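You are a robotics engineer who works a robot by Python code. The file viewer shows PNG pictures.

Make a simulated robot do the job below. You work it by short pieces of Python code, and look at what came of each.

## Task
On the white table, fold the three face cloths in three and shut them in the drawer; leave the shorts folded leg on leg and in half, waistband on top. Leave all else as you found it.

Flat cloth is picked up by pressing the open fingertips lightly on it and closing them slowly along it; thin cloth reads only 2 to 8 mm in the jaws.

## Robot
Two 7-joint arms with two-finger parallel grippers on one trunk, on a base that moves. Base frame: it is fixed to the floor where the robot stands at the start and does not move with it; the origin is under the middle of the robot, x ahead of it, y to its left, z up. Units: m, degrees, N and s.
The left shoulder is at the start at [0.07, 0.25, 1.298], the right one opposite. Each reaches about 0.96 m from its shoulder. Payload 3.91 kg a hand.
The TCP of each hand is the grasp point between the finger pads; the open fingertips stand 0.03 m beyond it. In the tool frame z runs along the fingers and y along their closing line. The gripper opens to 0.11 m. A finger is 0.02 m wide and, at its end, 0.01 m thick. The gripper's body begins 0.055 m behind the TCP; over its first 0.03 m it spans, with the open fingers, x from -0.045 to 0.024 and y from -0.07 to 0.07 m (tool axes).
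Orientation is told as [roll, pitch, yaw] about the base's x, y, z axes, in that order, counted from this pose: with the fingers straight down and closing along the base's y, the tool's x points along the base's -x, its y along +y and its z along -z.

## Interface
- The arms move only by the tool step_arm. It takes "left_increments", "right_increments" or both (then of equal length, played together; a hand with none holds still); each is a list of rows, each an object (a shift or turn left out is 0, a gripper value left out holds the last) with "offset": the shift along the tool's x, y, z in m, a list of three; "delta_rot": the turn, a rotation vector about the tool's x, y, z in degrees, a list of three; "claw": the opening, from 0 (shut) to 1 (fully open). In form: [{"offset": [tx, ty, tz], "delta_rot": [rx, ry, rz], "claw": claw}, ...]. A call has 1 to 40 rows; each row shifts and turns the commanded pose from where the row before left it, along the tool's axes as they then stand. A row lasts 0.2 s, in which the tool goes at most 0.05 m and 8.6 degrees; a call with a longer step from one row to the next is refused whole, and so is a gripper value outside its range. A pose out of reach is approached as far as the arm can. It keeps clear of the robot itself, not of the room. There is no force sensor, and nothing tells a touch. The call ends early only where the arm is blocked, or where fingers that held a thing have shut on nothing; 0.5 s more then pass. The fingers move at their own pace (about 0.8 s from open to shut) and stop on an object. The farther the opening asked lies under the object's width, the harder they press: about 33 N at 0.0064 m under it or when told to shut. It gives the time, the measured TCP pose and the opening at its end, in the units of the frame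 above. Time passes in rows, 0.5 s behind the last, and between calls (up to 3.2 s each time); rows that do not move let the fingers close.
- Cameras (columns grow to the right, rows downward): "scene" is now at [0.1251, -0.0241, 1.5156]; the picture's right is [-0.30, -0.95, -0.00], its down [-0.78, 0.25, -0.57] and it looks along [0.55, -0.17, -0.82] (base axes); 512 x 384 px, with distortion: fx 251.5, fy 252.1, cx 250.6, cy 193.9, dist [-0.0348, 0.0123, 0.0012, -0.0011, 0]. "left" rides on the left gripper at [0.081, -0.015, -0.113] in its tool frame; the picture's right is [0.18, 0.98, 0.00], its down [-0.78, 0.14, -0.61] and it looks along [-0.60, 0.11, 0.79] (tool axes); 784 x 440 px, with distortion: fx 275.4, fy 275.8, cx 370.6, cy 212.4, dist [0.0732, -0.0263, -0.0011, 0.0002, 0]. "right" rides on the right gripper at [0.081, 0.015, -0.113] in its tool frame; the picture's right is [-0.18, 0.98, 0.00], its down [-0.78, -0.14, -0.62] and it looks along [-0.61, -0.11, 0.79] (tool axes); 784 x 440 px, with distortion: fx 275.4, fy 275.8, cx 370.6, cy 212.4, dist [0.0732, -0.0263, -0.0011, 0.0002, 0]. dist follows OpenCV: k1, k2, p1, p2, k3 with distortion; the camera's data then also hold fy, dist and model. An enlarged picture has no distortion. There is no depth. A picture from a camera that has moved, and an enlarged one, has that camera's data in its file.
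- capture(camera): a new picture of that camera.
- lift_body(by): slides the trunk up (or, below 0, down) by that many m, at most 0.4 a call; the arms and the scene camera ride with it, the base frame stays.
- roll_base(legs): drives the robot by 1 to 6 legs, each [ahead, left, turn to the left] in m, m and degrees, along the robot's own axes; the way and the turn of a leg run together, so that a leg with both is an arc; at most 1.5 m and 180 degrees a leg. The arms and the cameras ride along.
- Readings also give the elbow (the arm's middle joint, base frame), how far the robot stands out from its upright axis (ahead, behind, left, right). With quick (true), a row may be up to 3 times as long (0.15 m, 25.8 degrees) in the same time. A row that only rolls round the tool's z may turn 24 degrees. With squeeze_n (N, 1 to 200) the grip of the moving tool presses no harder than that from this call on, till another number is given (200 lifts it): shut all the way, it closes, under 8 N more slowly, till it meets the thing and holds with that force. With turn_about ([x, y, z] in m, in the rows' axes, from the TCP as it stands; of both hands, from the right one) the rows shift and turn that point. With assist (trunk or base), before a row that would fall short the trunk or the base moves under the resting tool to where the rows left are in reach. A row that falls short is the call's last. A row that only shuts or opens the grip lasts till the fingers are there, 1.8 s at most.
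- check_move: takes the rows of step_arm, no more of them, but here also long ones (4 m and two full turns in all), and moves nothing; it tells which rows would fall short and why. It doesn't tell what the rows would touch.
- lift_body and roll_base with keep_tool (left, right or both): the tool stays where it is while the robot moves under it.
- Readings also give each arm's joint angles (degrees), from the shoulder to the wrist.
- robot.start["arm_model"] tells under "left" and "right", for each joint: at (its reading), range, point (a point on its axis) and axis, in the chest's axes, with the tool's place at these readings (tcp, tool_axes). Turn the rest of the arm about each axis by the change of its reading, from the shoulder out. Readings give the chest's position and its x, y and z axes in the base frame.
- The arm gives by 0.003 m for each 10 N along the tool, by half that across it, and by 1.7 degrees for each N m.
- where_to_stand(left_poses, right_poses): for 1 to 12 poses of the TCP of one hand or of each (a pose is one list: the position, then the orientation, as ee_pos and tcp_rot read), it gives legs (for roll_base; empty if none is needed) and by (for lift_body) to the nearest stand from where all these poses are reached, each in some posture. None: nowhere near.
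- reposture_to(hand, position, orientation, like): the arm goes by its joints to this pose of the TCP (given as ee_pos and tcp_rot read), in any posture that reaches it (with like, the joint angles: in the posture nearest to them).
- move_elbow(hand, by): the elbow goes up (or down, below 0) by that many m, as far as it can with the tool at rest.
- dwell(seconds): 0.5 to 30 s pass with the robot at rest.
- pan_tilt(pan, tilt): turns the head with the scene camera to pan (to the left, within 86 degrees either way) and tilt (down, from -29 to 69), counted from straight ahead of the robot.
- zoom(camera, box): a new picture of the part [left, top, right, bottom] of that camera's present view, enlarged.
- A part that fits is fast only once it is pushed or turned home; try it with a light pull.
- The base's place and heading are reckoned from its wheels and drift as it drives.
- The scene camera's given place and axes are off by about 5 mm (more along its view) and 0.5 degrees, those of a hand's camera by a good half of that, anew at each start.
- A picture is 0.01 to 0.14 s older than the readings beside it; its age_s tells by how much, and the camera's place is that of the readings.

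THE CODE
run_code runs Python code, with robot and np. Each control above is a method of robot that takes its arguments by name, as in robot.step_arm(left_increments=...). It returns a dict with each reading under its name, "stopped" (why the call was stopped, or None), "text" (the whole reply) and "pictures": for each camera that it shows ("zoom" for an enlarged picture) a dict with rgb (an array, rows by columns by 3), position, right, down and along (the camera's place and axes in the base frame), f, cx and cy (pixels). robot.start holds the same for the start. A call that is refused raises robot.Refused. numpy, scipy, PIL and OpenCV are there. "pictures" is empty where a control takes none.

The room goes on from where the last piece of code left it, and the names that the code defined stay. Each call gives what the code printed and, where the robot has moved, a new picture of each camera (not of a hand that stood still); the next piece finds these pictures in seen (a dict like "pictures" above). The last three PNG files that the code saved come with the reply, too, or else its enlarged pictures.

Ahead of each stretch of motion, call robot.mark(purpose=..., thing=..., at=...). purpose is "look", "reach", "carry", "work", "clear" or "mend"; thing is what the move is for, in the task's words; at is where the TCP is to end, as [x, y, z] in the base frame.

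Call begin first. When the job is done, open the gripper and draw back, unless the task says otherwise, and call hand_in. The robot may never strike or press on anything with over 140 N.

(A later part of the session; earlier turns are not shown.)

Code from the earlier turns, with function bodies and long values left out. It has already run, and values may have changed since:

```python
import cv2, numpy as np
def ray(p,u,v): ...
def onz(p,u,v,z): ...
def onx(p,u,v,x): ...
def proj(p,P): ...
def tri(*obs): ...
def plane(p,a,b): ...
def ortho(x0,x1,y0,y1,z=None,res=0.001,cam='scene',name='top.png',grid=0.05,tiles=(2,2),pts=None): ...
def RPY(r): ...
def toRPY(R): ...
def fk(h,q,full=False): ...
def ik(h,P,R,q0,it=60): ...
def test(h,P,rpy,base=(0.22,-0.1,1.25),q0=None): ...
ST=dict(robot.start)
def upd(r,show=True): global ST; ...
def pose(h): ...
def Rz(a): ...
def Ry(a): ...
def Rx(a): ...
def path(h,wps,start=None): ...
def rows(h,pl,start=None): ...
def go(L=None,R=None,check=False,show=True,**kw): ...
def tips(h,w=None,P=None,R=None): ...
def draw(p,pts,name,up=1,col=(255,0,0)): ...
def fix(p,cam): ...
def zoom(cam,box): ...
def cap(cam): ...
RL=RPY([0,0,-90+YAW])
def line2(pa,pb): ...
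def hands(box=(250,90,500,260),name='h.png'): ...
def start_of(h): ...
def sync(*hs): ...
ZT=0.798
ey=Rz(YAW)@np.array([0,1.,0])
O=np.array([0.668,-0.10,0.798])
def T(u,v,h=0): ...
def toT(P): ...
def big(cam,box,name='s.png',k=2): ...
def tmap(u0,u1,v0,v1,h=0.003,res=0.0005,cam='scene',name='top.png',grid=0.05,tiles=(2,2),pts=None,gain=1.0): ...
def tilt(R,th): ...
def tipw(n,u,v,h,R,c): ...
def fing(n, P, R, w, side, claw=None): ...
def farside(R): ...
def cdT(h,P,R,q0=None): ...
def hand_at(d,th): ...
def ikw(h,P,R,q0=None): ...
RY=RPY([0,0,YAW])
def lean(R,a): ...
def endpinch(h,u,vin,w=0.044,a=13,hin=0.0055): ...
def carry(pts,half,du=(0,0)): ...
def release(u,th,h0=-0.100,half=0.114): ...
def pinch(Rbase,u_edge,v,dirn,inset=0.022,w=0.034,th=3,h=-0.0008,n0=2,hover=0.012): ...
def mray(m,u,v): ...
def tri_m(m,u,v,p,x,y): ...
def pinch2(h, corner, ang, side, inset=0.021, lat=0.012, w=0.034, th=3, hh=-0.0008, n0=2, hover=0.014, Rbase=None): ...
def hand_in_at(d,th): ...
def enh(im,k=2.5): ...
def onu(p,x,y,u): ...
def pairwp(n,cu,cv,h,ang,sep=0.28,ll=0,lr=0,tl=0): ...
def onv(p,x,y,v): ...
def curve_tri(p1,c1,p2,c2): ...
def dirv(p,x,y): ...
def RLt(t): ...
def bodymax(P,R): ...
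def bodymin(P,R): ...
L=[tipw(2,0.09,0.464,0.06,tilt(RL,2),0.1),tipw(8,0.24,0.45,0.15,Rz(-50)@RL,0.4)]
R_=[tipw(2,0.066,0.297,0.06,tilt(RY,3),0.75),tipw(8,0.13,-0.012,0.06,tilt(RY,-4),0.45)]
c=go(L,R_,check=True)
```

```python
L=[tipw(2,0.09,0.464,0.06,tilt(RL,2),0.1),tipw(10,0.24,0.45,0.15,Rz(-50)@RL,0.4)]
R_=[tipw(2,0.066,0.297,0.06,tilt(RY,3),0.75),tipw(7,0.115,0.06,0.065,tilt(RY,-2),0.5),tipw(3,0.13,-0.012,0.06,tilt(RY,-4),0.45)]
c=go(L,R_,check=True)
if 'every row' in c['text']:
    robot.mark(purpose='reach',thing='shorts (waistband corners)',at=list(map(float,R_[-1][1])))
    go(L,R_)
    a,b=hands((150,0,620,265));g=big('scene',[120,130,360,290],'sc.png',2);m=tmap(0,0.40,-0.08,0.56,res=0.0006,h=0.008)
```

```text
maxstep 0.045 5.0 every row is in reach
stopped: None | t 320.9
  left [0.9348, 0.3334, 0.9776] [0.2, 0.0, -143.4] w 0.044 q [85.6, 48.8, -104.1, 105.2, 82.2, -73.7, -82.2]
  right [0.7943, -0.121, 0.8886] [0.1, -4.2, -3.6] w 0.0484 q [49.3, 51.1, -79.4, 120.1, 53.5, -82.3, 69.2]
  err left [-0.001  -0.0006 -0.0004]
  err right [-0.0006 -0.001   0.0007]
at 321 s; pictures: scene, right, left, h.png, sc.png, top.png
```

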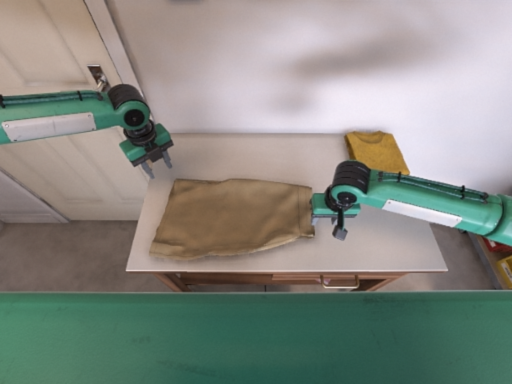

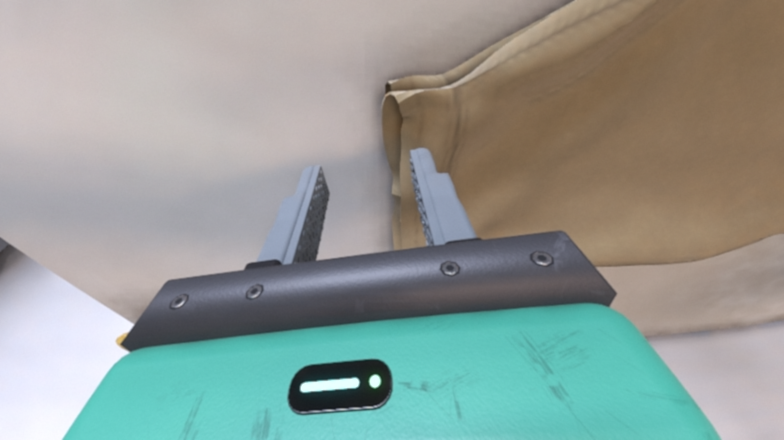

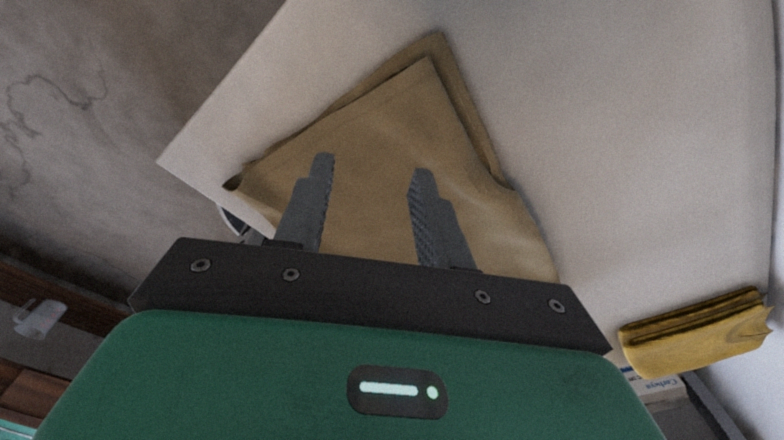

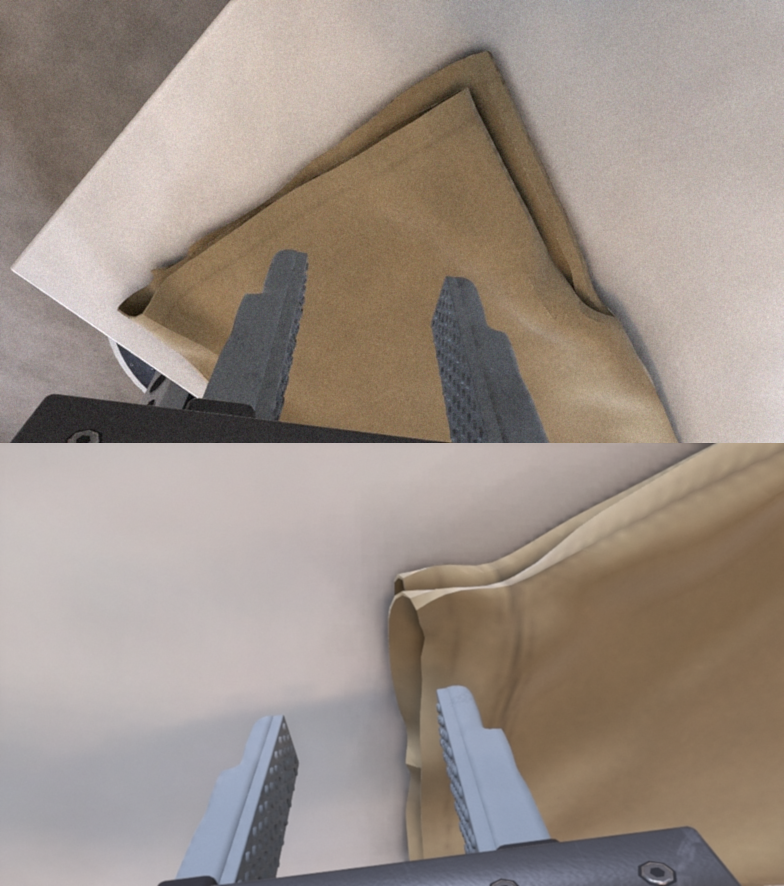

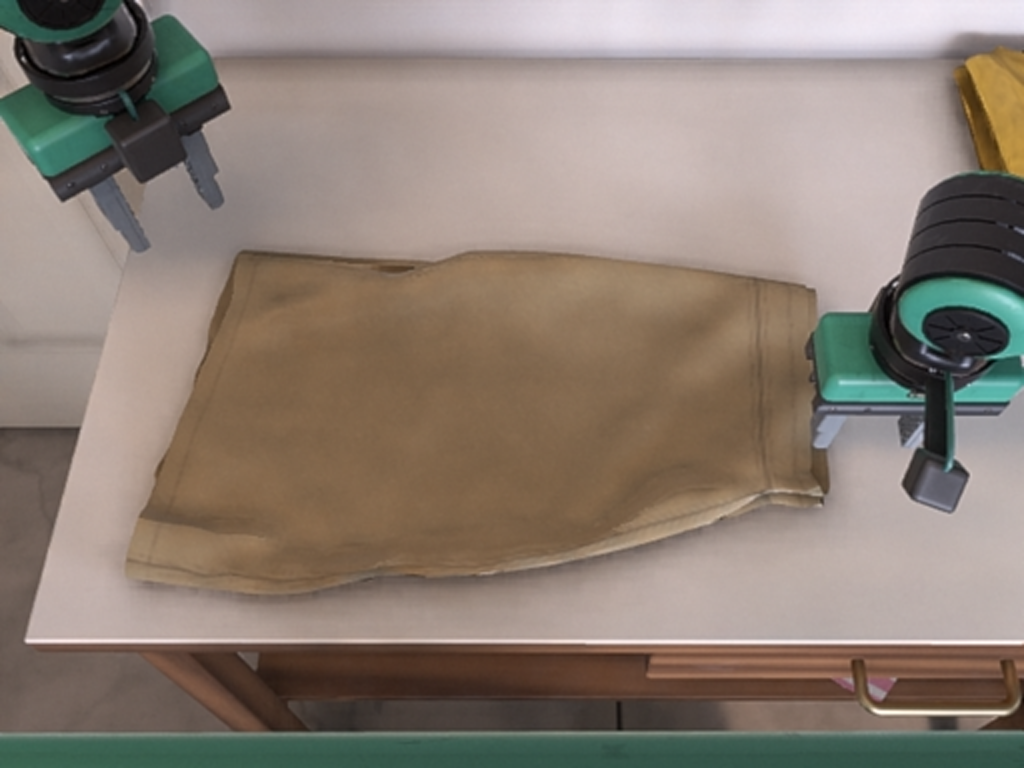

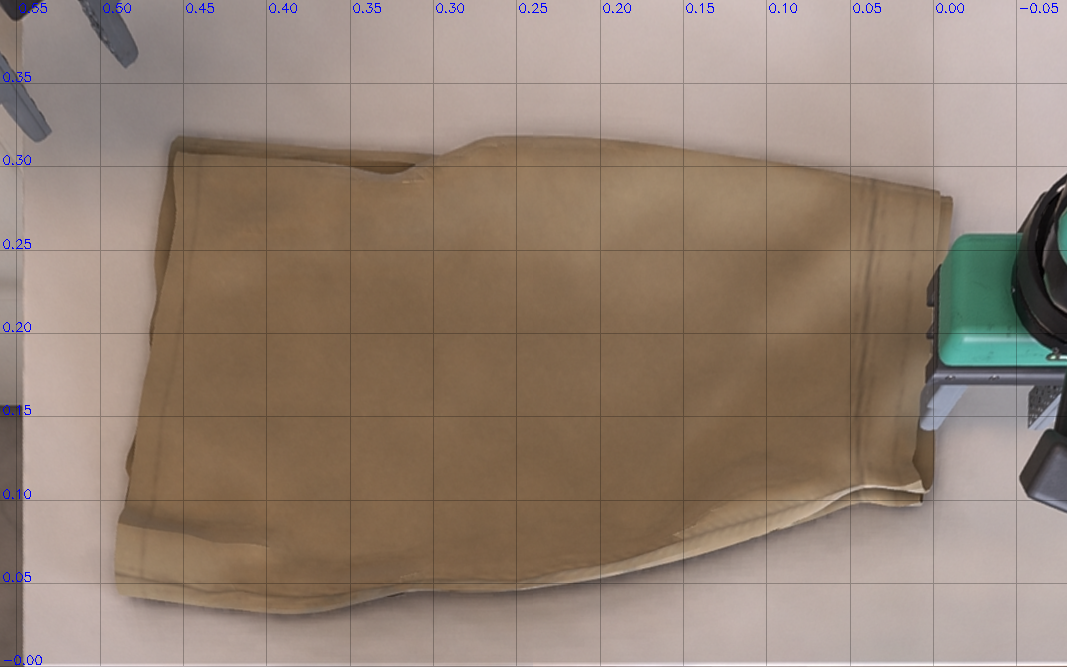

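```python
a6=big('left',[205,100,335,215],'h.png',1.4)
s8=big('scene',[140,205,200,265],'sc.png',2)
```

```text
at 321 s; pictures: h.png, sc.png
```

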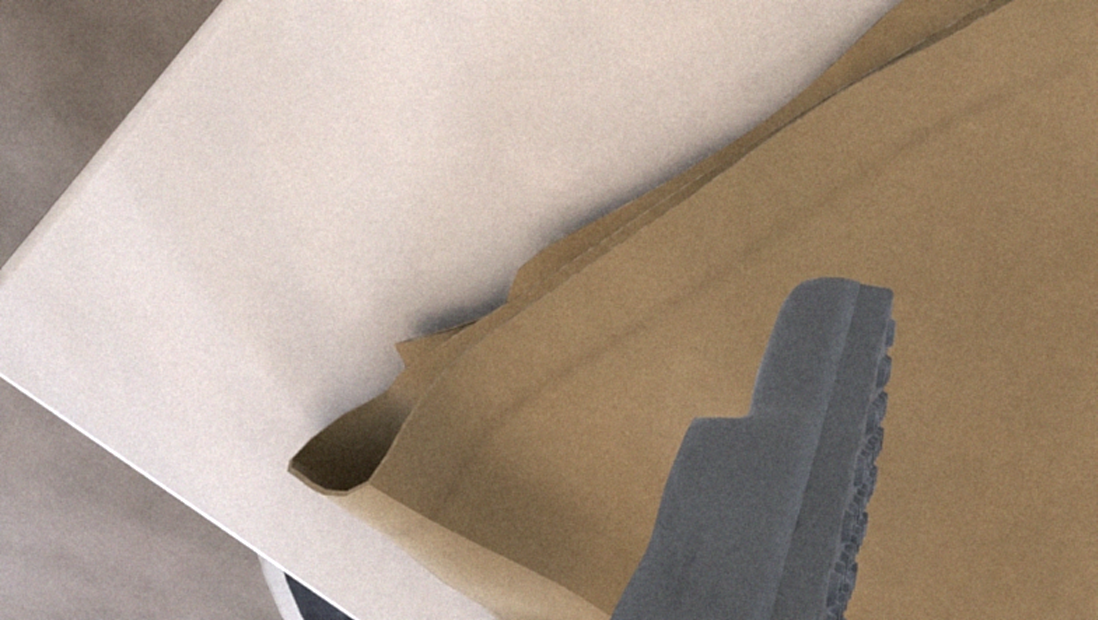

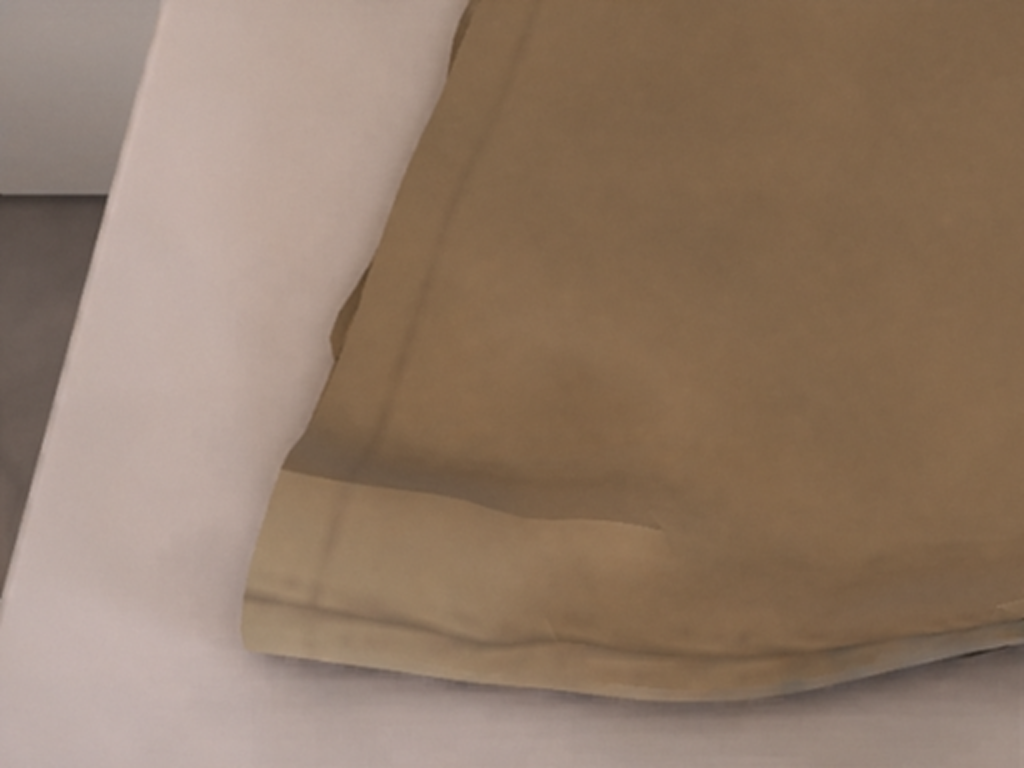

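```python
print([toT(onz(a6,*xy,ZT+0.008)).round(3) for xy in[(398,343),(290,465),(520,268)]])
RLb=Rz(-3.7)@tilt(Rz(-90)@RL,3);RRb=Rz(-3.7)@tilt(RY,-3)
pL=pinch2('left',(0.283,-0.003),86.3,+1,inset=0.024,lat=0.018,w=0.046,th=2,hh=0.0005,n0=3,hover=0.03,Rbase=RLb)
pR=pinch2('right',(0.104,0.011),86.3,-1,inset=0.024,lat=0.018,w=0.048,th=2,hh=0.0015,n0=3,hover=0.03,Rbase=RRb)
for w in pL[:3]+pR[:3]: print(toT(w[1]+0.03*w[2][:,2]).round(4))
appL=[tipw(9,0.265,0.08,0.085,Rz(8)@RLb,0.42)];appR=[(9,None,None,None)]
def arc(frac,h):
    th=np.pi*frac;s=(1-np.cos(th))/2
    (u0,v0),(u1,v1),Rb=((0.266,0.020),(0.290,0.428),RLb) if h=='left' else ((0.123,0.032),(0.146,0.447),RRb)
    hh=0.197*np.sin(th)*1.0+0.028*frac**3
    return u0+(u1-u0)*s,v0+(v1-v0)*s,hh,Rz(-2.5*frac)@lean(Rb,-LEAN*frac)
LEAN=24
fr=[(3,0.13),(3,0.3),(4,0.5),(4,0.7),(3,0.86),(3,1.0)]
fL=[tipw(n,*arc(f,'left'),0) for n,f in fr];fR=[tipw(n,*arc(f,'right'),0) for n,f in fr]
c=go(appL+pL[:2]+fL,appR+pR[:2]+fR,check=True)
```

```text
[array([0.084, 0.49 , 0.008]), array([0.04 , 0.488, 0.008]), array([0.118, 0.485, 0.008])]
[ 0.2651 -0.0008  0.0292]
[ 0.2651 -0.0008 -0.0003]
[0.2665 0.0201 0.0014]
[0.122  0.0099 0.0292]
[0.122  0.0099 0.0007]
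[0.1234 0.0318 0.0024]
maxstep 0.050 4.0 left hand would fall short: row 14 (row 14: the arm would meet the robot's body; short by 0.004 m and 0.0 degrees; another posture of the arm reaches the last pose; with assist the robot looks for a place from which the rows are in reach)
right hand would fall short: row 31, 32, 33, 34 (row 31: joint 2 at its end (1 is at the shoulder); short by 0.02 m and 1.0 degrees; no clear posture reaches the last pose from here; it does with the base 0.071 m ahead and 0.071 to the left; it does with the tool turned by [30.0, -4.0, 2.0] degrees about the base axes; with assist the robot looks for a place from which the rows are in reach)
at 321 s; pictures: scene
```

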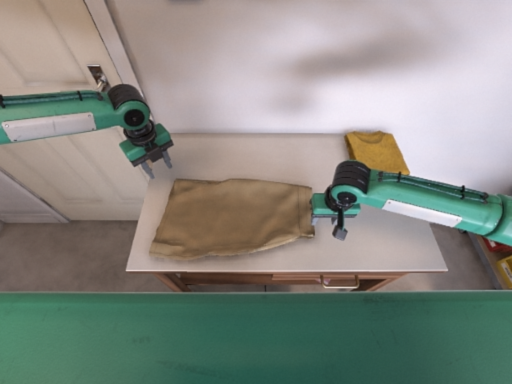

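```python
print('right away');c=go(appL+pL[:2],[tipw(14,0.10,-0.15,0.08,RRb,0.4)],check=True)
for tl,tr,ll in [(8,-8,0),(3,-12,0),(-4,-14,0),(3,-3,-8)]:
    RLb=Rz(-3.7)@lean(tilt(Rz(-90)@RL,tl),ll);RRb=Rz(-3.7)@tilt(RY,tr)
    pL=pinch2('left',(0.283,-0.003),86.3,+1,inset=0.024,lat=0.018,w=0.046,th=2,hh=0.0005,n0=3,hover=0.03,Rbase=RLb)
    pR=pinch2('right',(0.104,0.011),86.3,-1,inset=0.024,lat=0.018,w=0.048,th=2,hh=0.0015,n0=3,hover=0.03,Rbase=RRb)
    appL=[tipw(9,0.265,0.08,0.085,Rz(8)@RLb,0.42)]
    print(tl,tr,ll);c=go(appL+pL,appR+pR,check=True)
print([ (j['range']) for j in robot.start['arm_model']['right']['joints']] if 'joints' in robot.start['arm_model']['right'] else robot.start['arm_model']['right'])
```

```text
right away
maxstep 0.050 4.0 left hand would fall short: row 14 (row 14: the arm would meet the robot's body; short by 0.003 m and 0.0 degrees; the last pose is in reach with the trunk moved by -0.15 m; with assist the robot looks for a place from which the rows are in reach)
8 -8 0
maxstep 0.050 4.1 left hand would fall short: row 12, 13, 14, 15, 16, 17, 18 (row 12: the arm would meet the robot's body; short by 0.005 m and 1.0 degrees; another posture of the arm reaches the last pose; with assist the robot looks for a place from which the rows are in reach)
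3 -12 0
maxstep 0.050 4.0 left hand would fall short: row 14 (row 14: the arm would meet the robot's body; short by 0.004 m and 0.0 degrees; another posture of the arm reaches the last pose; with assist the robot looks for a place from which the rows are in reach)
-4 -14 0
maxstep 0.051 4.0 every row is in reach
3 -3 -8
maxstep 0.050 4.1 every row is in reach
{'at': [12.53, 59.46, -33.77, 113.23, 54.73, -86.43, 37.13], 'range': [[-66.0, 170.0], [-23.0, 147.0], [-147.0, 147.0], [2.0, 144.0], [-164.0, 164.0], [-115.0, 115.0], [-172.0, 172.0]], 'point': [[0.0663, -0.1729, 0.0007], [0.0663, -0.2485, 0.0008], [0.0797, -0.3519, -0.0586], [0.1293, -0.5876, -0.2028], [0.2331, -0.5302, -0.222], [0.4338, -0.3795, -0.2387], [0.434, -0.3801, -0.2937]], 'axis': [[0.0, -1.0, 0.0012], [-0.9756, -0.0003, -0.2198], [0.1117, -0.8618, -0.4948], [0.385, -0.4215, 0.8211], [0.7978, 0.5992, -0.0665], [0.6011, -0.7991, 0.0112], [0.0034, -0.0115, -0.9999]], 'slides': [False, False, False, False, False, False, False], 'tcp': [0.4344, -0.3817, -0.4287], 'tool_axes': [[-1.0, 0.0031, -0.0035], [0.0031, 0.9999, -0.0115], [0.0034, -0.0115, -0.9999]]}
at 321 s; pictures: scene
```

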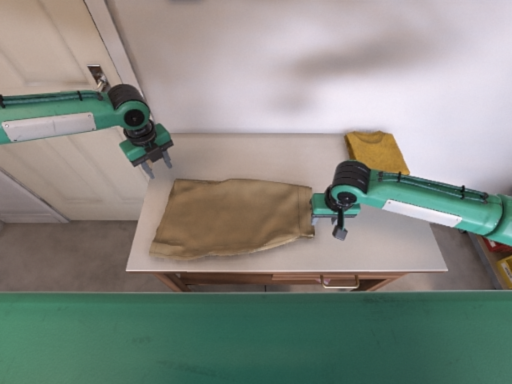

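```python
for tl,tr in [(0,-4),(-2,-5),(-4,-6),(-5,-8)]:
    RLb=Rz(-3.7)@tilt(Rz(-90)@RL,tl);RRb=Rz(-3.7)@tilt(RY,tr)
    pL=pinch2('left',(0.283,-0.003),86.3,+1,inset=0.024,lat=0.017,w=0.046,th=1.5,hh=0.0008,n0=3,hover=0.03,Rbase=RLb)
    pR=pinch2('right',(0.104,0.011),86.3,-1,inset=0.024,lat=0.018,w=0.048,th=2,hh=0.002,n0=3,hover=0.03,Rbase=RRb)
    appL=[tipw(10,0.265,0.08,0.085,Rz(8)@RLb,0.42)];appR=[(10,None,None,None)]
    print(tl,tr);c=go(appL+pL,appR+pR,check=True)
    if 'every row' in c['text']: break
```

```text
0 -4
maxstep 0.044 3.6 every row is in reach
at 321 s; pictures: scene
```

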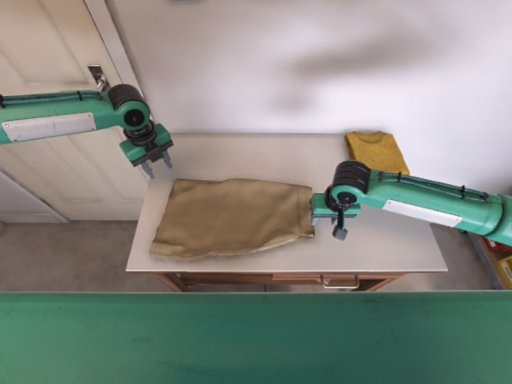

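```python
robot.mark(purpose='reach',thing='shorts (waistband corners)',at=list(map(float,pL[2][1])))
go(appL+pL[:1],appR+pR[:1])
a,b=hands((250,70,500,240));g=big('scene',[230,130,390,270],'sc.png',2)
```

```text
stopped: None | t 324.0
  left [0.9317, -0.1202, 0.8559] [-1.6, 0.0, 172.8] w 0.047 q [70.7, -18.4, -105.0, 44.9, 81.9, -72.3, -116.7]
  right [0.787, -0.1007, 0.8568] [2.3, -4.0, -7.6] w 0.0484 q [46.8, 48.4, -81.0, 118.1, 50.2, -79.2, 74.6]
  err left [-0.0017 -0.0018 -0.0015]
  err right [-0.0011 -0.0021 -0.0003]
at 324 s; pictures: scene, right, left, h.png, sc.png
```

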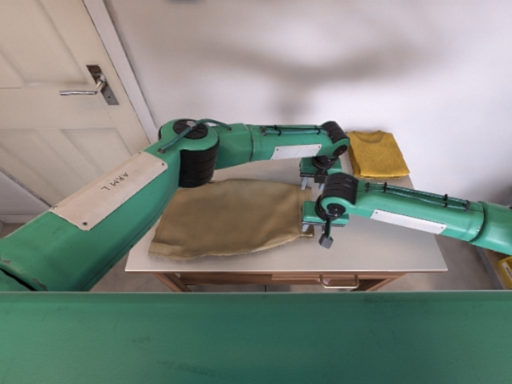

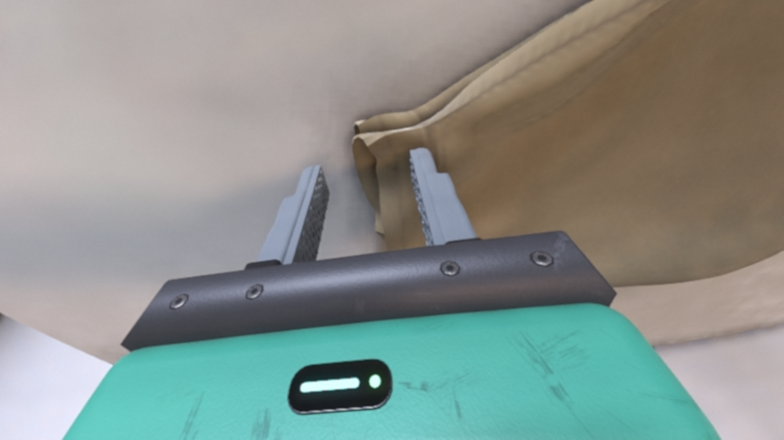

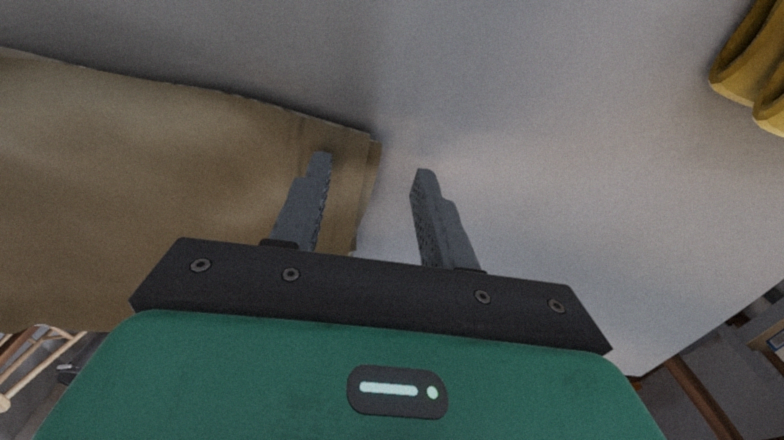

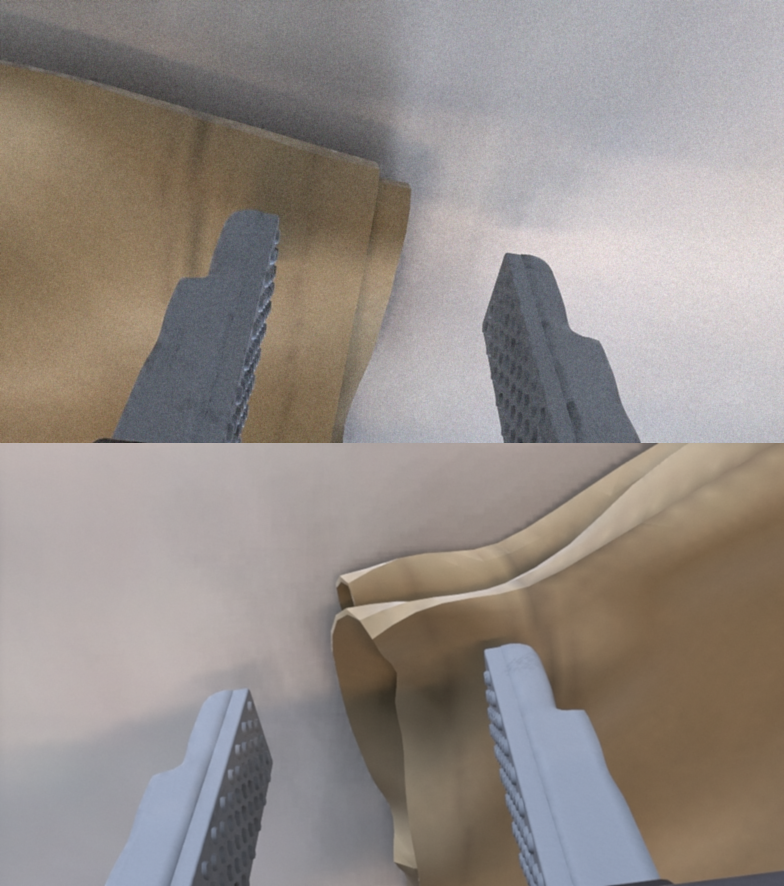

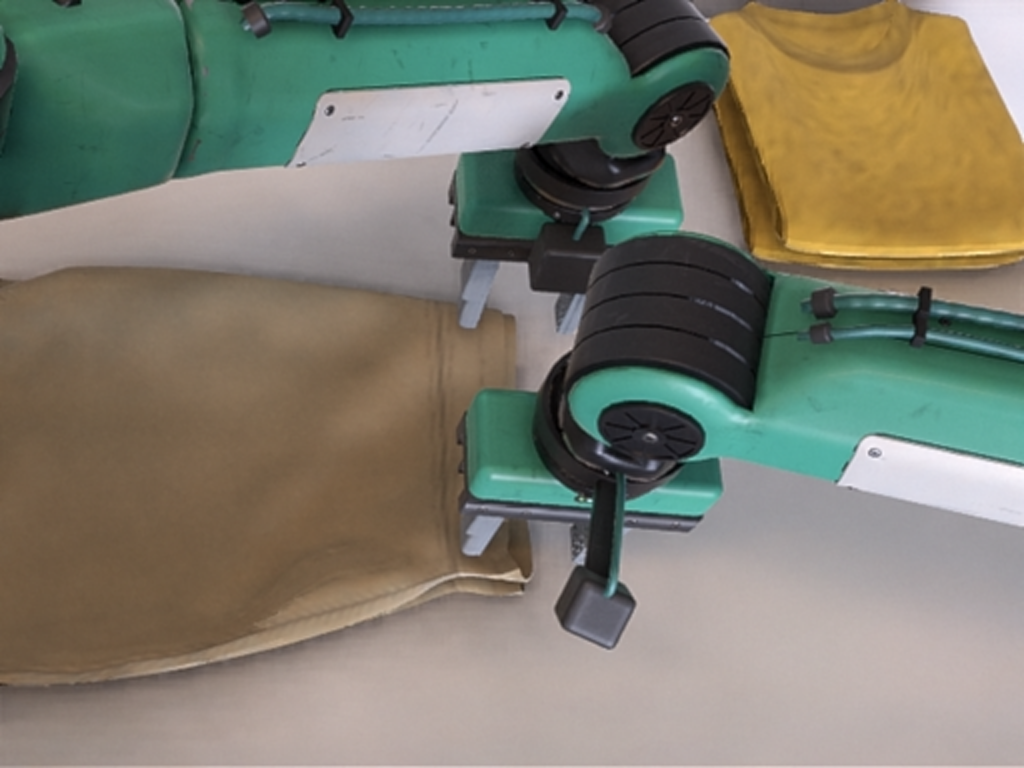

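```python
for xy in [(378,163),(410,186),(365,280),(398,280),(205,122)]: print('L',xy,toT(onz(a,*xy,ZT+0.008)).round(4),toT(onz(a,*xy,ZT+0.013)).round(4))
for xy in [(338,578),(333,650),(375,637),(396,680),(350,735),(403,740)]: print('R',xy,toT(onz(b,xy[0],xy[1]-443,ZT+0.008)).round(4),toT(onz(b,xy[0],xy[1]-443,ZT+0.018)).round(4))
for n,o in [('Lc',[(a,378,163),(g,505,313)]),('Lc2',[(a,410,186),(g,514,317)]),('Rc',[(b,375,194),(g,521,569)]),('Rb',[(b,338,135),(g,523,594)])]:
    X,e=tri(*o);print(n,toT(X).round(4),np.round(e,4))
```

```text
L (378, 163) [0.2818 0.0022 0.008 ] [0.2838 0.0023 0.013 ]
L (410, 186) [ 0.2772 -0.0058  0.008 ] [ 0.2793 -0.0055  0.013 ]
L (365, 280) [0.2506 0.0021 0.008 ] [0.2535 0.0021 0.013 ]
L (398, 280) [ 0.2517 -0.0063  0.008 ] [ 0.2546 -0.006   0.013 ]
L (205, 122) [0.2864 0.0416 0.008 ] [0.2882 0.0405 0.013 ]
R (338, 578) [0.0993 0.0092 0.008 ] [0.095  0.0103 0.018 ]
R (333, 650) [0.1161 0.0031 0.008 ] [0.1108 0.0045 0.018 ]
R (375, 637) [0.1155 0.0136 0.008 ] [0.1102 0.0144 0.018 ]
R (396, 680) [0.1283 0.0157 0.008 ] [0.1222 0.0164 0.018 ]
R (350, 735) [0.1411 0.0003 0.008 ] [0.1342 0.002  0.018 ]
R (403, 740) [0.1465 0.0134 0.008 ] [0.1393 0.0142 0.018 ]
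Lc [ 0.2818 -0.0013  0.0107] [0.0037 0.0037]
Lc2 [ 0.278  -0.0078  0.0114] [0.0022 0.0022]
Rc [0.0946 0.0169 0.0475] [0.0001 0.0001]
Rb [0.0921 0.0109 0.0223] [0.0011 0.0011]
at 324 s; pictures: none, as the robot has not moved
```

```python
pL=pinch2('left',(0.282,0.0),86.3,+1,inset=0.024,lat=0.018,w=0.044,th=1.5,hh=0.0012,n0=3,hover=0.03,Rbase=RLb)
pR=pinch2('right',(0.104,0.015),86.3,-1,inset=0.024,lat=0.018,w=0.048,th=2,hh=0.002,n0=3,hover=0.03,Rbase=RRb)
c=go(pL[1:],pR[1:],check=True)
if 'every row' in c['text']:
    go(pL[1:],pR[1:])
    a,b=hands((290,100,460,215))
```

```text
maxstep 0.019 0.0 every row is in reach
stopped: None | t 325.9
  left [0.9326, -0.0982, 0.832] [-1.5, 0.3, 172.6] w 0.0029 q [69.7, -15.9, -107.1, 46.8, 81.7, -69.8, -116.7]
  right [0.7906, -0.075, 0.8347] [2.0, -4.3, -7.5] w 0.0081 q [45.3, 43.8, -81.7, 114.6, 47.4, -79.4, 75.9]
  err left [-0.0017 -0.0038  0.0019]
  err right [-0.0006 -0.0022  0.0039]
at 326 s; pictures: scene, right, left, h.png
```

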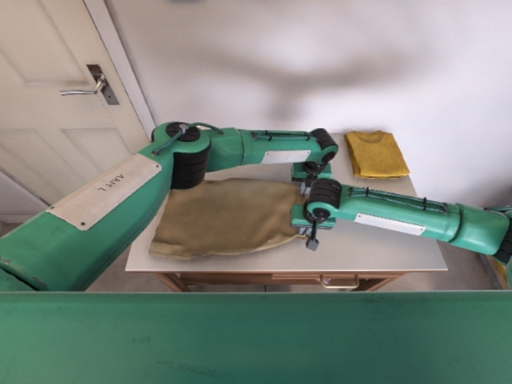

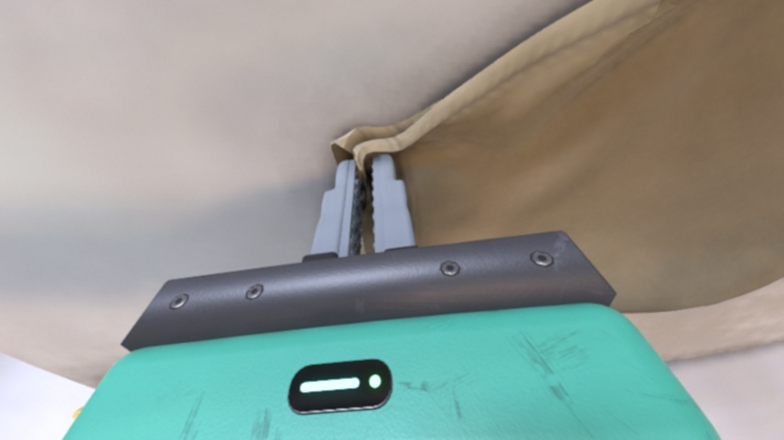

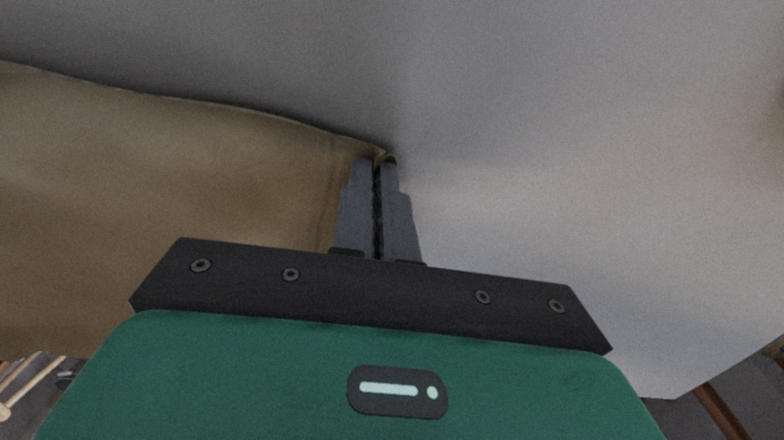

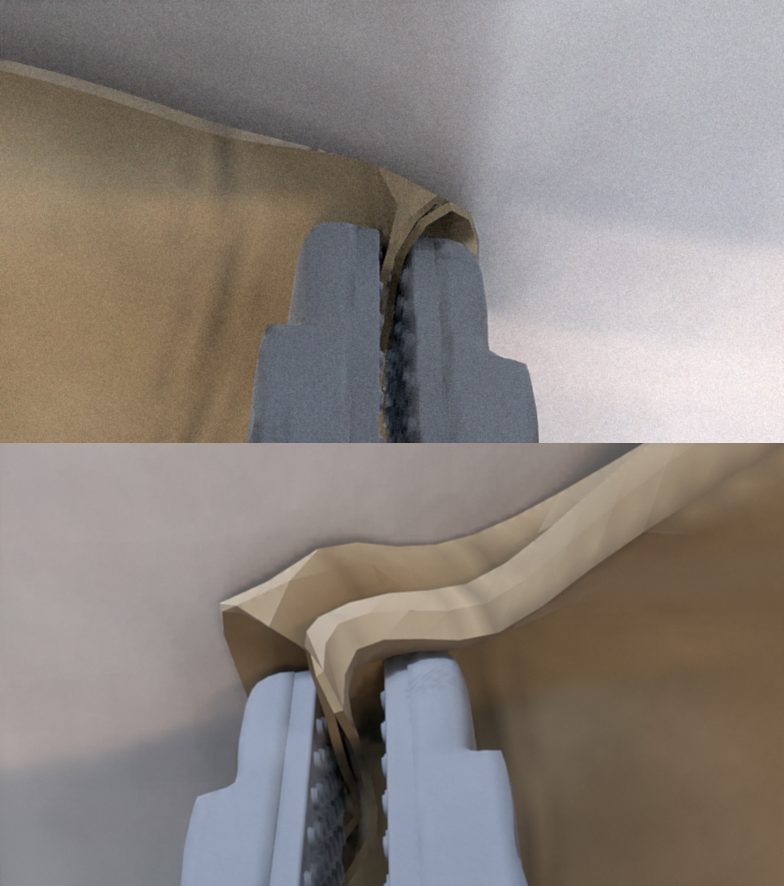

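```python
def arc(frac,h):
    th=np.pi*frac;s=(1-np.cos(th))/2
    (u0,v0),(u1,v1),Rb=((0.266,0.022),(0.290,0.430),RLb) if h=='left' else ((0.124,0.035),(0.146,0.449),RRb)
    hh=0.195*np.sin(th)+0.028*frac**3
    return u0+(u1-u0)*s,v0+(v1-v0)*s,hh,Rz(-2.5*frac)@lean(Rb,-LEAN*frac)
LEAN=24
fr=[(4,0.15)]
fL=[tipw(n,*arc(f,'left'),0) for n,f in fr];fR=[tipw(n,*arc(f,'right'),0) for n,f in fr]
c=go(fL,fR,check=True)
if 'every row' in c['text']:
    robot.mark(purpose='work',thing='shorts (fold in half, waistband on top)',at=list(map(float,T(0.146,0.455,0.055))))
    go(fL,fR)
    a,b=hands((250,60,500,230));g=big('scene',[230,130,390,270],'sc.png',2)
```

```text
maxstep 0.022 1.4 every row is in reach
stopped: None | t 327.2
  left [0.9365, -0.0726, 0.9152] [3.4, 0.3, 172.3] w 0.0028 q [77.4, -5.7, -102.4, 65.1, 83.8, -71.4, -111.6]
  right [0.7942, -0.0504, 0.917] [-3.4, -4.3, -7.2] w 0.0034 q [52.9, 39.5, -79.9, 120.7, 53.5, -94.6, 81.9]
  err left [-0.0012 -0.0018 -0.0014]
  err right [-0.0004 -0.0021  0.0005]
at 327 s; pictures: scene, right, left, h.png, sc.png
```

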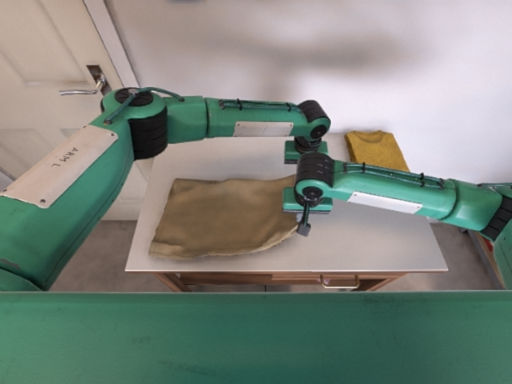

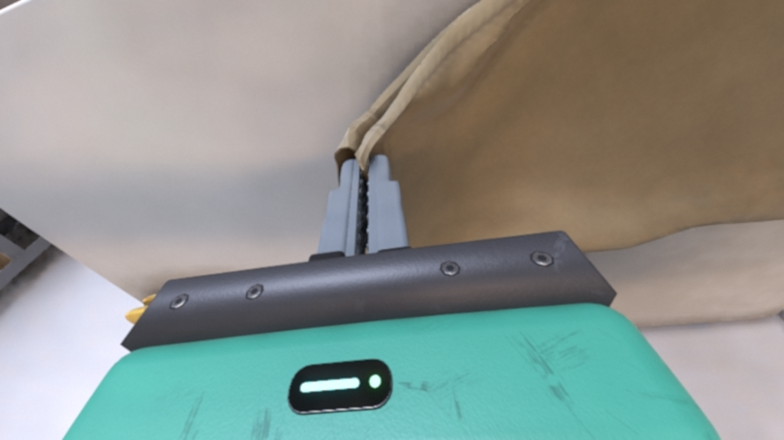

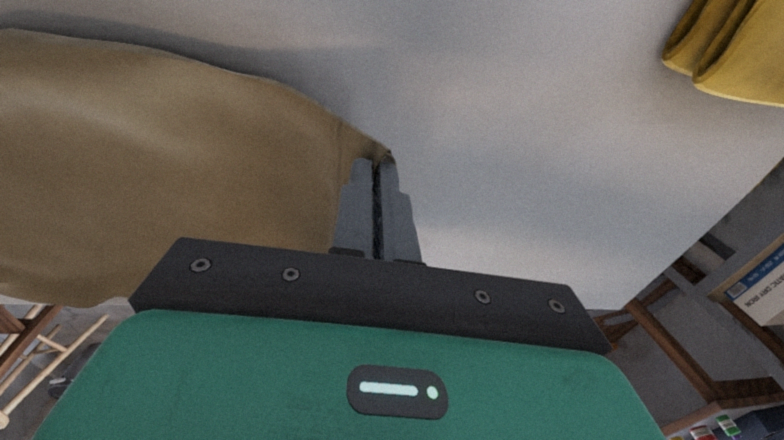

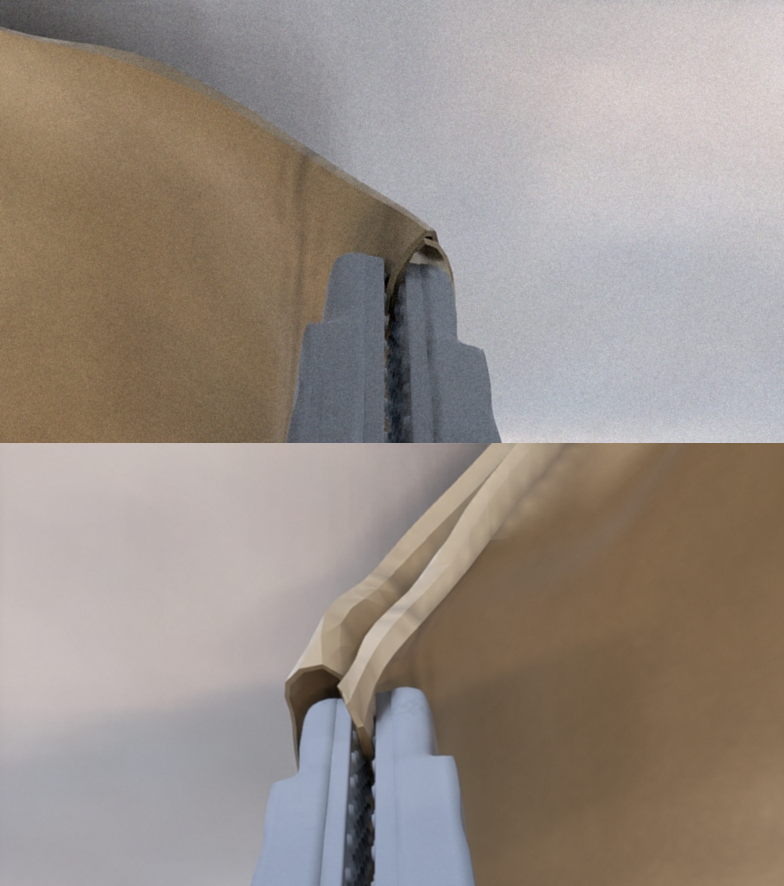

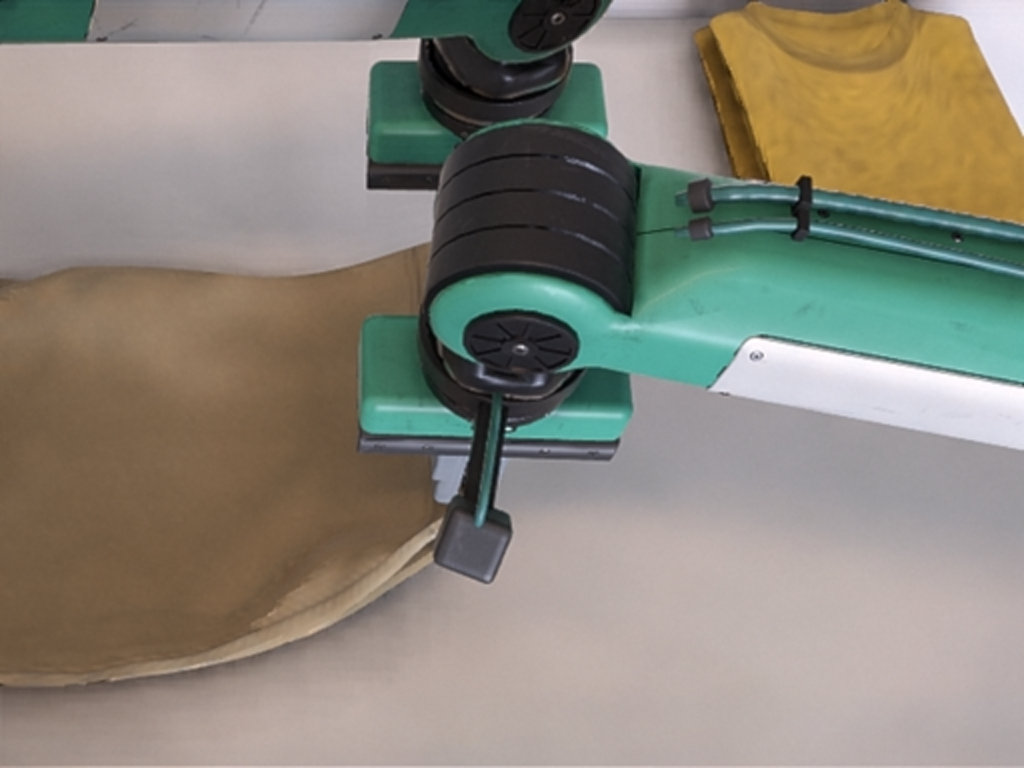

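```python
def sh(w,d): return (w[0],w[1]-d*ey,w[2],w[3])
for D,LEAN in [(0.12,24),(0.14,28),(0.16,30)]:
    f0=np.arccos(D/0.41)/np.pi
    up=[(3,0.28),(3,f0)];dn=[(3,0.74),(3,0.88),(3,1.0)]
    fL=[tipw(n,*arc(f,'left'),0) for n,f in up]+[sh(tipw(n,*arc(f,'left'),0),D) for n,f in dn]
    fR=[tipw(n,*arc(f,'right'),0) for n,f in up]+[sh(tipw(n,*arc(f,'right'),0),D) for n,f in dn]
    rl=lambda h:[sh(tipw(3,arc(1,h)[0],arc(1,h)[1]+0.035,0.06,arc(1,h)[3],0.2),D)]
    print(D,LEAN,f0);c=go(fL+rl('left'),fR+rl('right'),check=True)
```

```text
0.12 24 0.4054519588691391
maxstep 0.034 2.7 every row is in reach
0.14 28 0.3890774539049594
maxstep 0.031 3.3 every row is in reach
0.16 30 0.37239068570919953
maxstep 0.031 3.7 every row is in reach
at 327 s; pictures: scene
```

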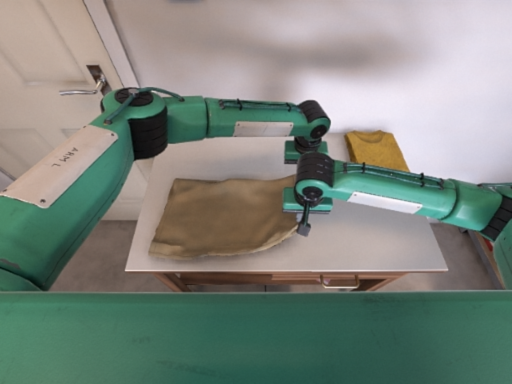

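```python
D,LEAN=0.14,28
f0=np.arccos(D/0.41)/np.pi
up=[(3,0.28),(3,f0)]
fL=[tipw(n,*arc(f,'left'),0) for n,f in up];fR=[tipw(n,*arc(f,'right'),0) for n,f in up]
go(fL,fR)
before={h:pose(h) for h in('left','right')}
r=robot.roll_base(legs=[[0,D,0]]);upd(r);print(ST['robot x, y, heading'])
for h in('left','right'):
    d=pose(h)[0]-before[h][0];print(h,(toT(O+d)).round(4))
sync()
a,b=hands((150,0,620,265));g=big('scene',[140,90,440,290],'sc.png',2)
```

```text
stopped: None | t 329.7
  left [0.9508, 0.0446, 1.0111] [10.7, 1.0, 172.0] w 0.0028 q [83.8, 15.8, -96.1, 88.0, 87.2, -71.7, -112.6]
  right [0.8069, 0.0672, 1.0131] [-10.7, -4.6, -7.3] w 0.0034 q [76.2, 18.7, -91.4, 114.1, 72.7, -101.4, 99.8]
  err left [-0.0008  0.0001 -0.0013]
  err right [-0.0012 -0.0015  0.0008]
stopped: None | t 331.5
  left [0.9602, 0.1893, 1.0109] [10.8, 1.0, 172.1] w 0.0028 q [83.8, 15.8, -96.1, 88.0, 87.2, -71.6, -112.6]
  right [0.8163, 0.2119, 1.013] [-10.8, -4.6, -7.2] w 0.0034 q [76.2, 18.6, -91.4, 114.1, 72.7, -101.4, 99.8]
[0.3721, 0.2629, -3.0]
left [ 0.0003  0.145  -0.0002]
right [ 0.0003  0.145  -0.0001]
at 332 s; pictures: scene, right, left, h.png, sc.png
```

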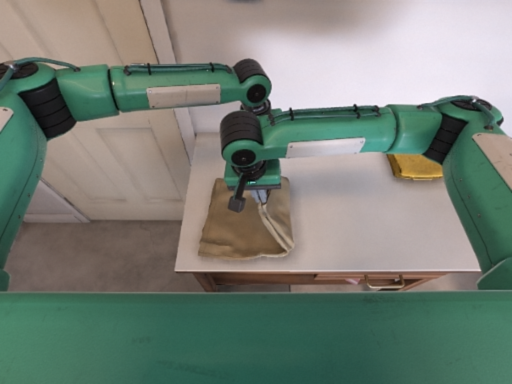

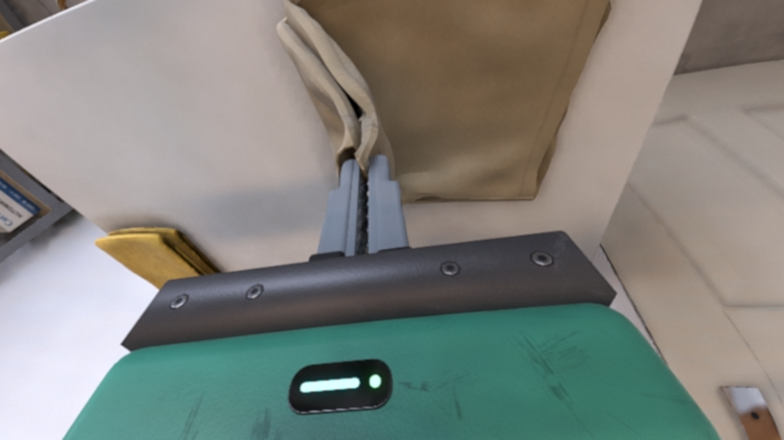

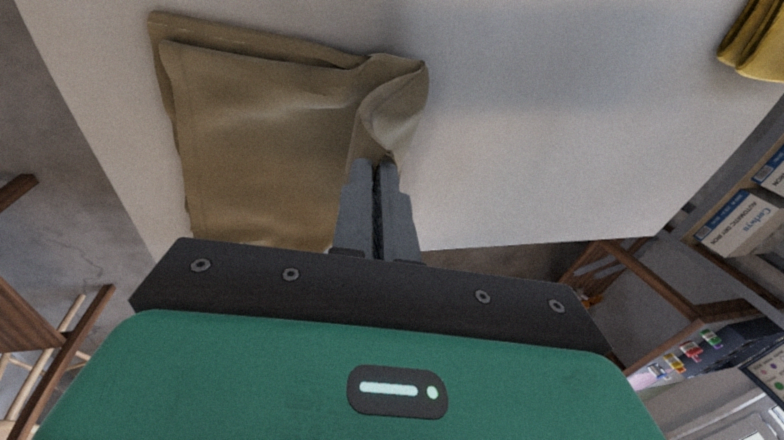

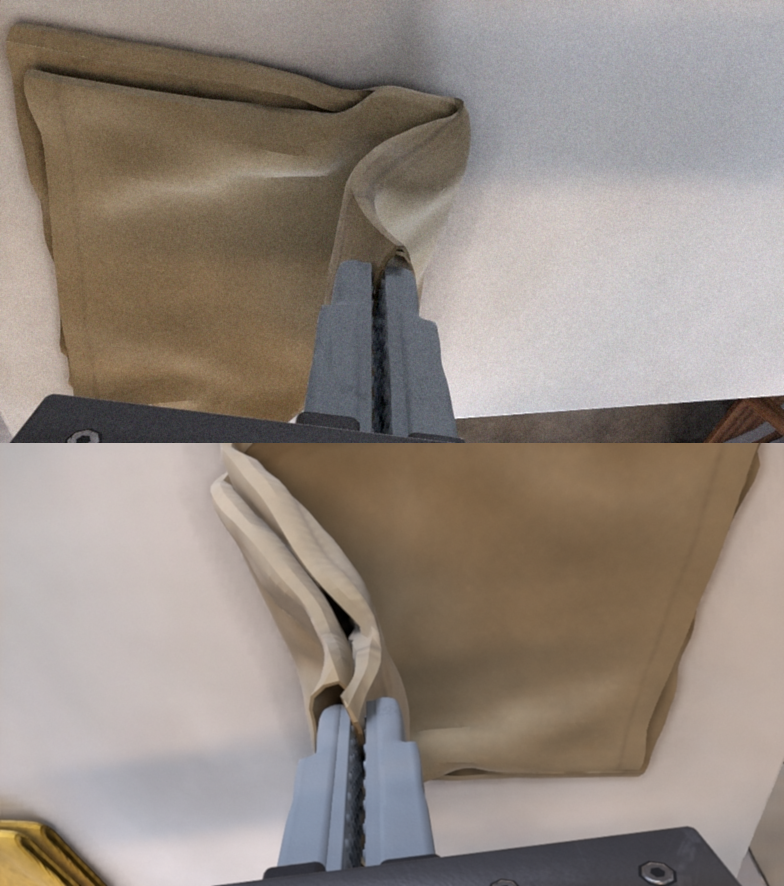

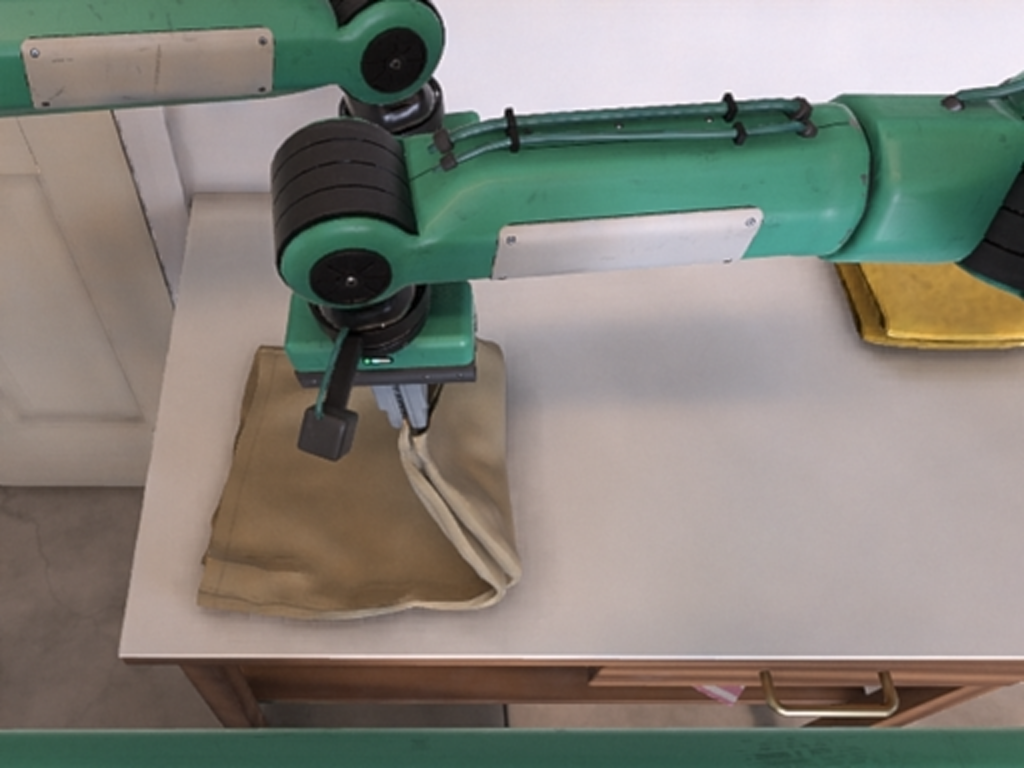

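```python
print('table corners',toT(onz(g,119,656,ZT)).round(4),toT(onz(g,192,194,ZT)).round(4))
for n,xy in dict(hem_out=(197,603),hem_mid=(236,440),hem_in=(259,346),fold_near=(520,578),fold_far=(503,350)).items(): print(n,toT(onz(g,*xy,ZT+0.008)).round(4))
for n,xy in dict(base_in=(8,27),top_in=(27,72),fold=(468,110)).items(): print('L',n,toT(onz(a,*xy,ZT+0.008)).round(4))
for n,xy in dict(top_in=(643,773-443),mid=(695,630-443),fold=(213,485-443)).items(): print('R',n,toT(onz(b,*xy,ZT+0.01)).round(4))
for h in('left','right'): P,R=pose(h);print(h,toT(P+0.03*R[:,2]).round(4))
```

```text
table corners [0.0034 0.5521 0.    ] [0.5448 0.5556 0.    ]
hem_out [0.0465 0.4903 0.008 ]
hem_mid [0.207  0.4716 0.008 ]
hem_in [0.3182 0.4581 0.008 ]
fold_near [0.0701 0.2113 0.008 ]
fold_far [0.3146 0.2071 0.008 ]
L base_in [0.3218 0.4581 0.008 ]
L top_in [0.3025 0.4555 0.008 ]
L fold [0.3001 0.2084 0.008 ]
R top_in [0.32   0.4601 0.01  ]
R mid [0.2064 0.4757 0.01  ]
R fold [0.0691 0.2095 0.01  ]
left [0.2735 0.3014 0.1834]
right [0.1304 0.3148 0.1856]
at 332 s; pictures: none, as the robot has not moved
```

```python
def arc(frac,h):
    th=np.pi*frac;s=(1-np.cos(th))/2
    (u0,v0),(u1,v1),Rb=((0.266,0.022),(0.289,0.434),RLb) if h=='left' else ((0.124,0.035),(0.144,0.452),RRb)
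    hh=0.195*np.sin(th)+0.030*frac**3
    return u0+(u1-u0)*s,v0+(v1-v0)*s,hh,Rz(-3*frac)@lean(Rb,-LEAN*frac)
dn=[(3,0.74),(4,0.88),(4,1.0)]
fL=[tipw(n,*arc(f,'left'),0) for n,f in dn];fR=[tipw(n,*arc(f,'right'),0) for n,f in dn]
c=go(fL,fR,check=True)
if 'every row' in c['text']:
    go(fL,fR)
    a,b=hands((150,0,620,265));g=big('scene',[150,140,350,290],'sc.png',2)
```

```text
maxstep 0.031 3.3 every row is in reach
stopped: None | t 334.4
  left [0.9848, 0.329, 0.8548] [27.9, 1.6, 169.8] w 0.0028 q [64.5, 33.5, -92.1, 82.2, 93.2, -52.2, -146.1]
  right [0.8401, 0.3566, 0.8554] [-27.8, -5.4, -7.8] w 0.0034 q [70.0, -14.1, -110.8, 69.7, 73.4, -97.3, 96.2]
  err left [-0.0005  0.      0.0003]
  err right [0.0004 0.0002 0.001 ]
at 335 s; pictures: scene, right, left, h.png, sc.png
```

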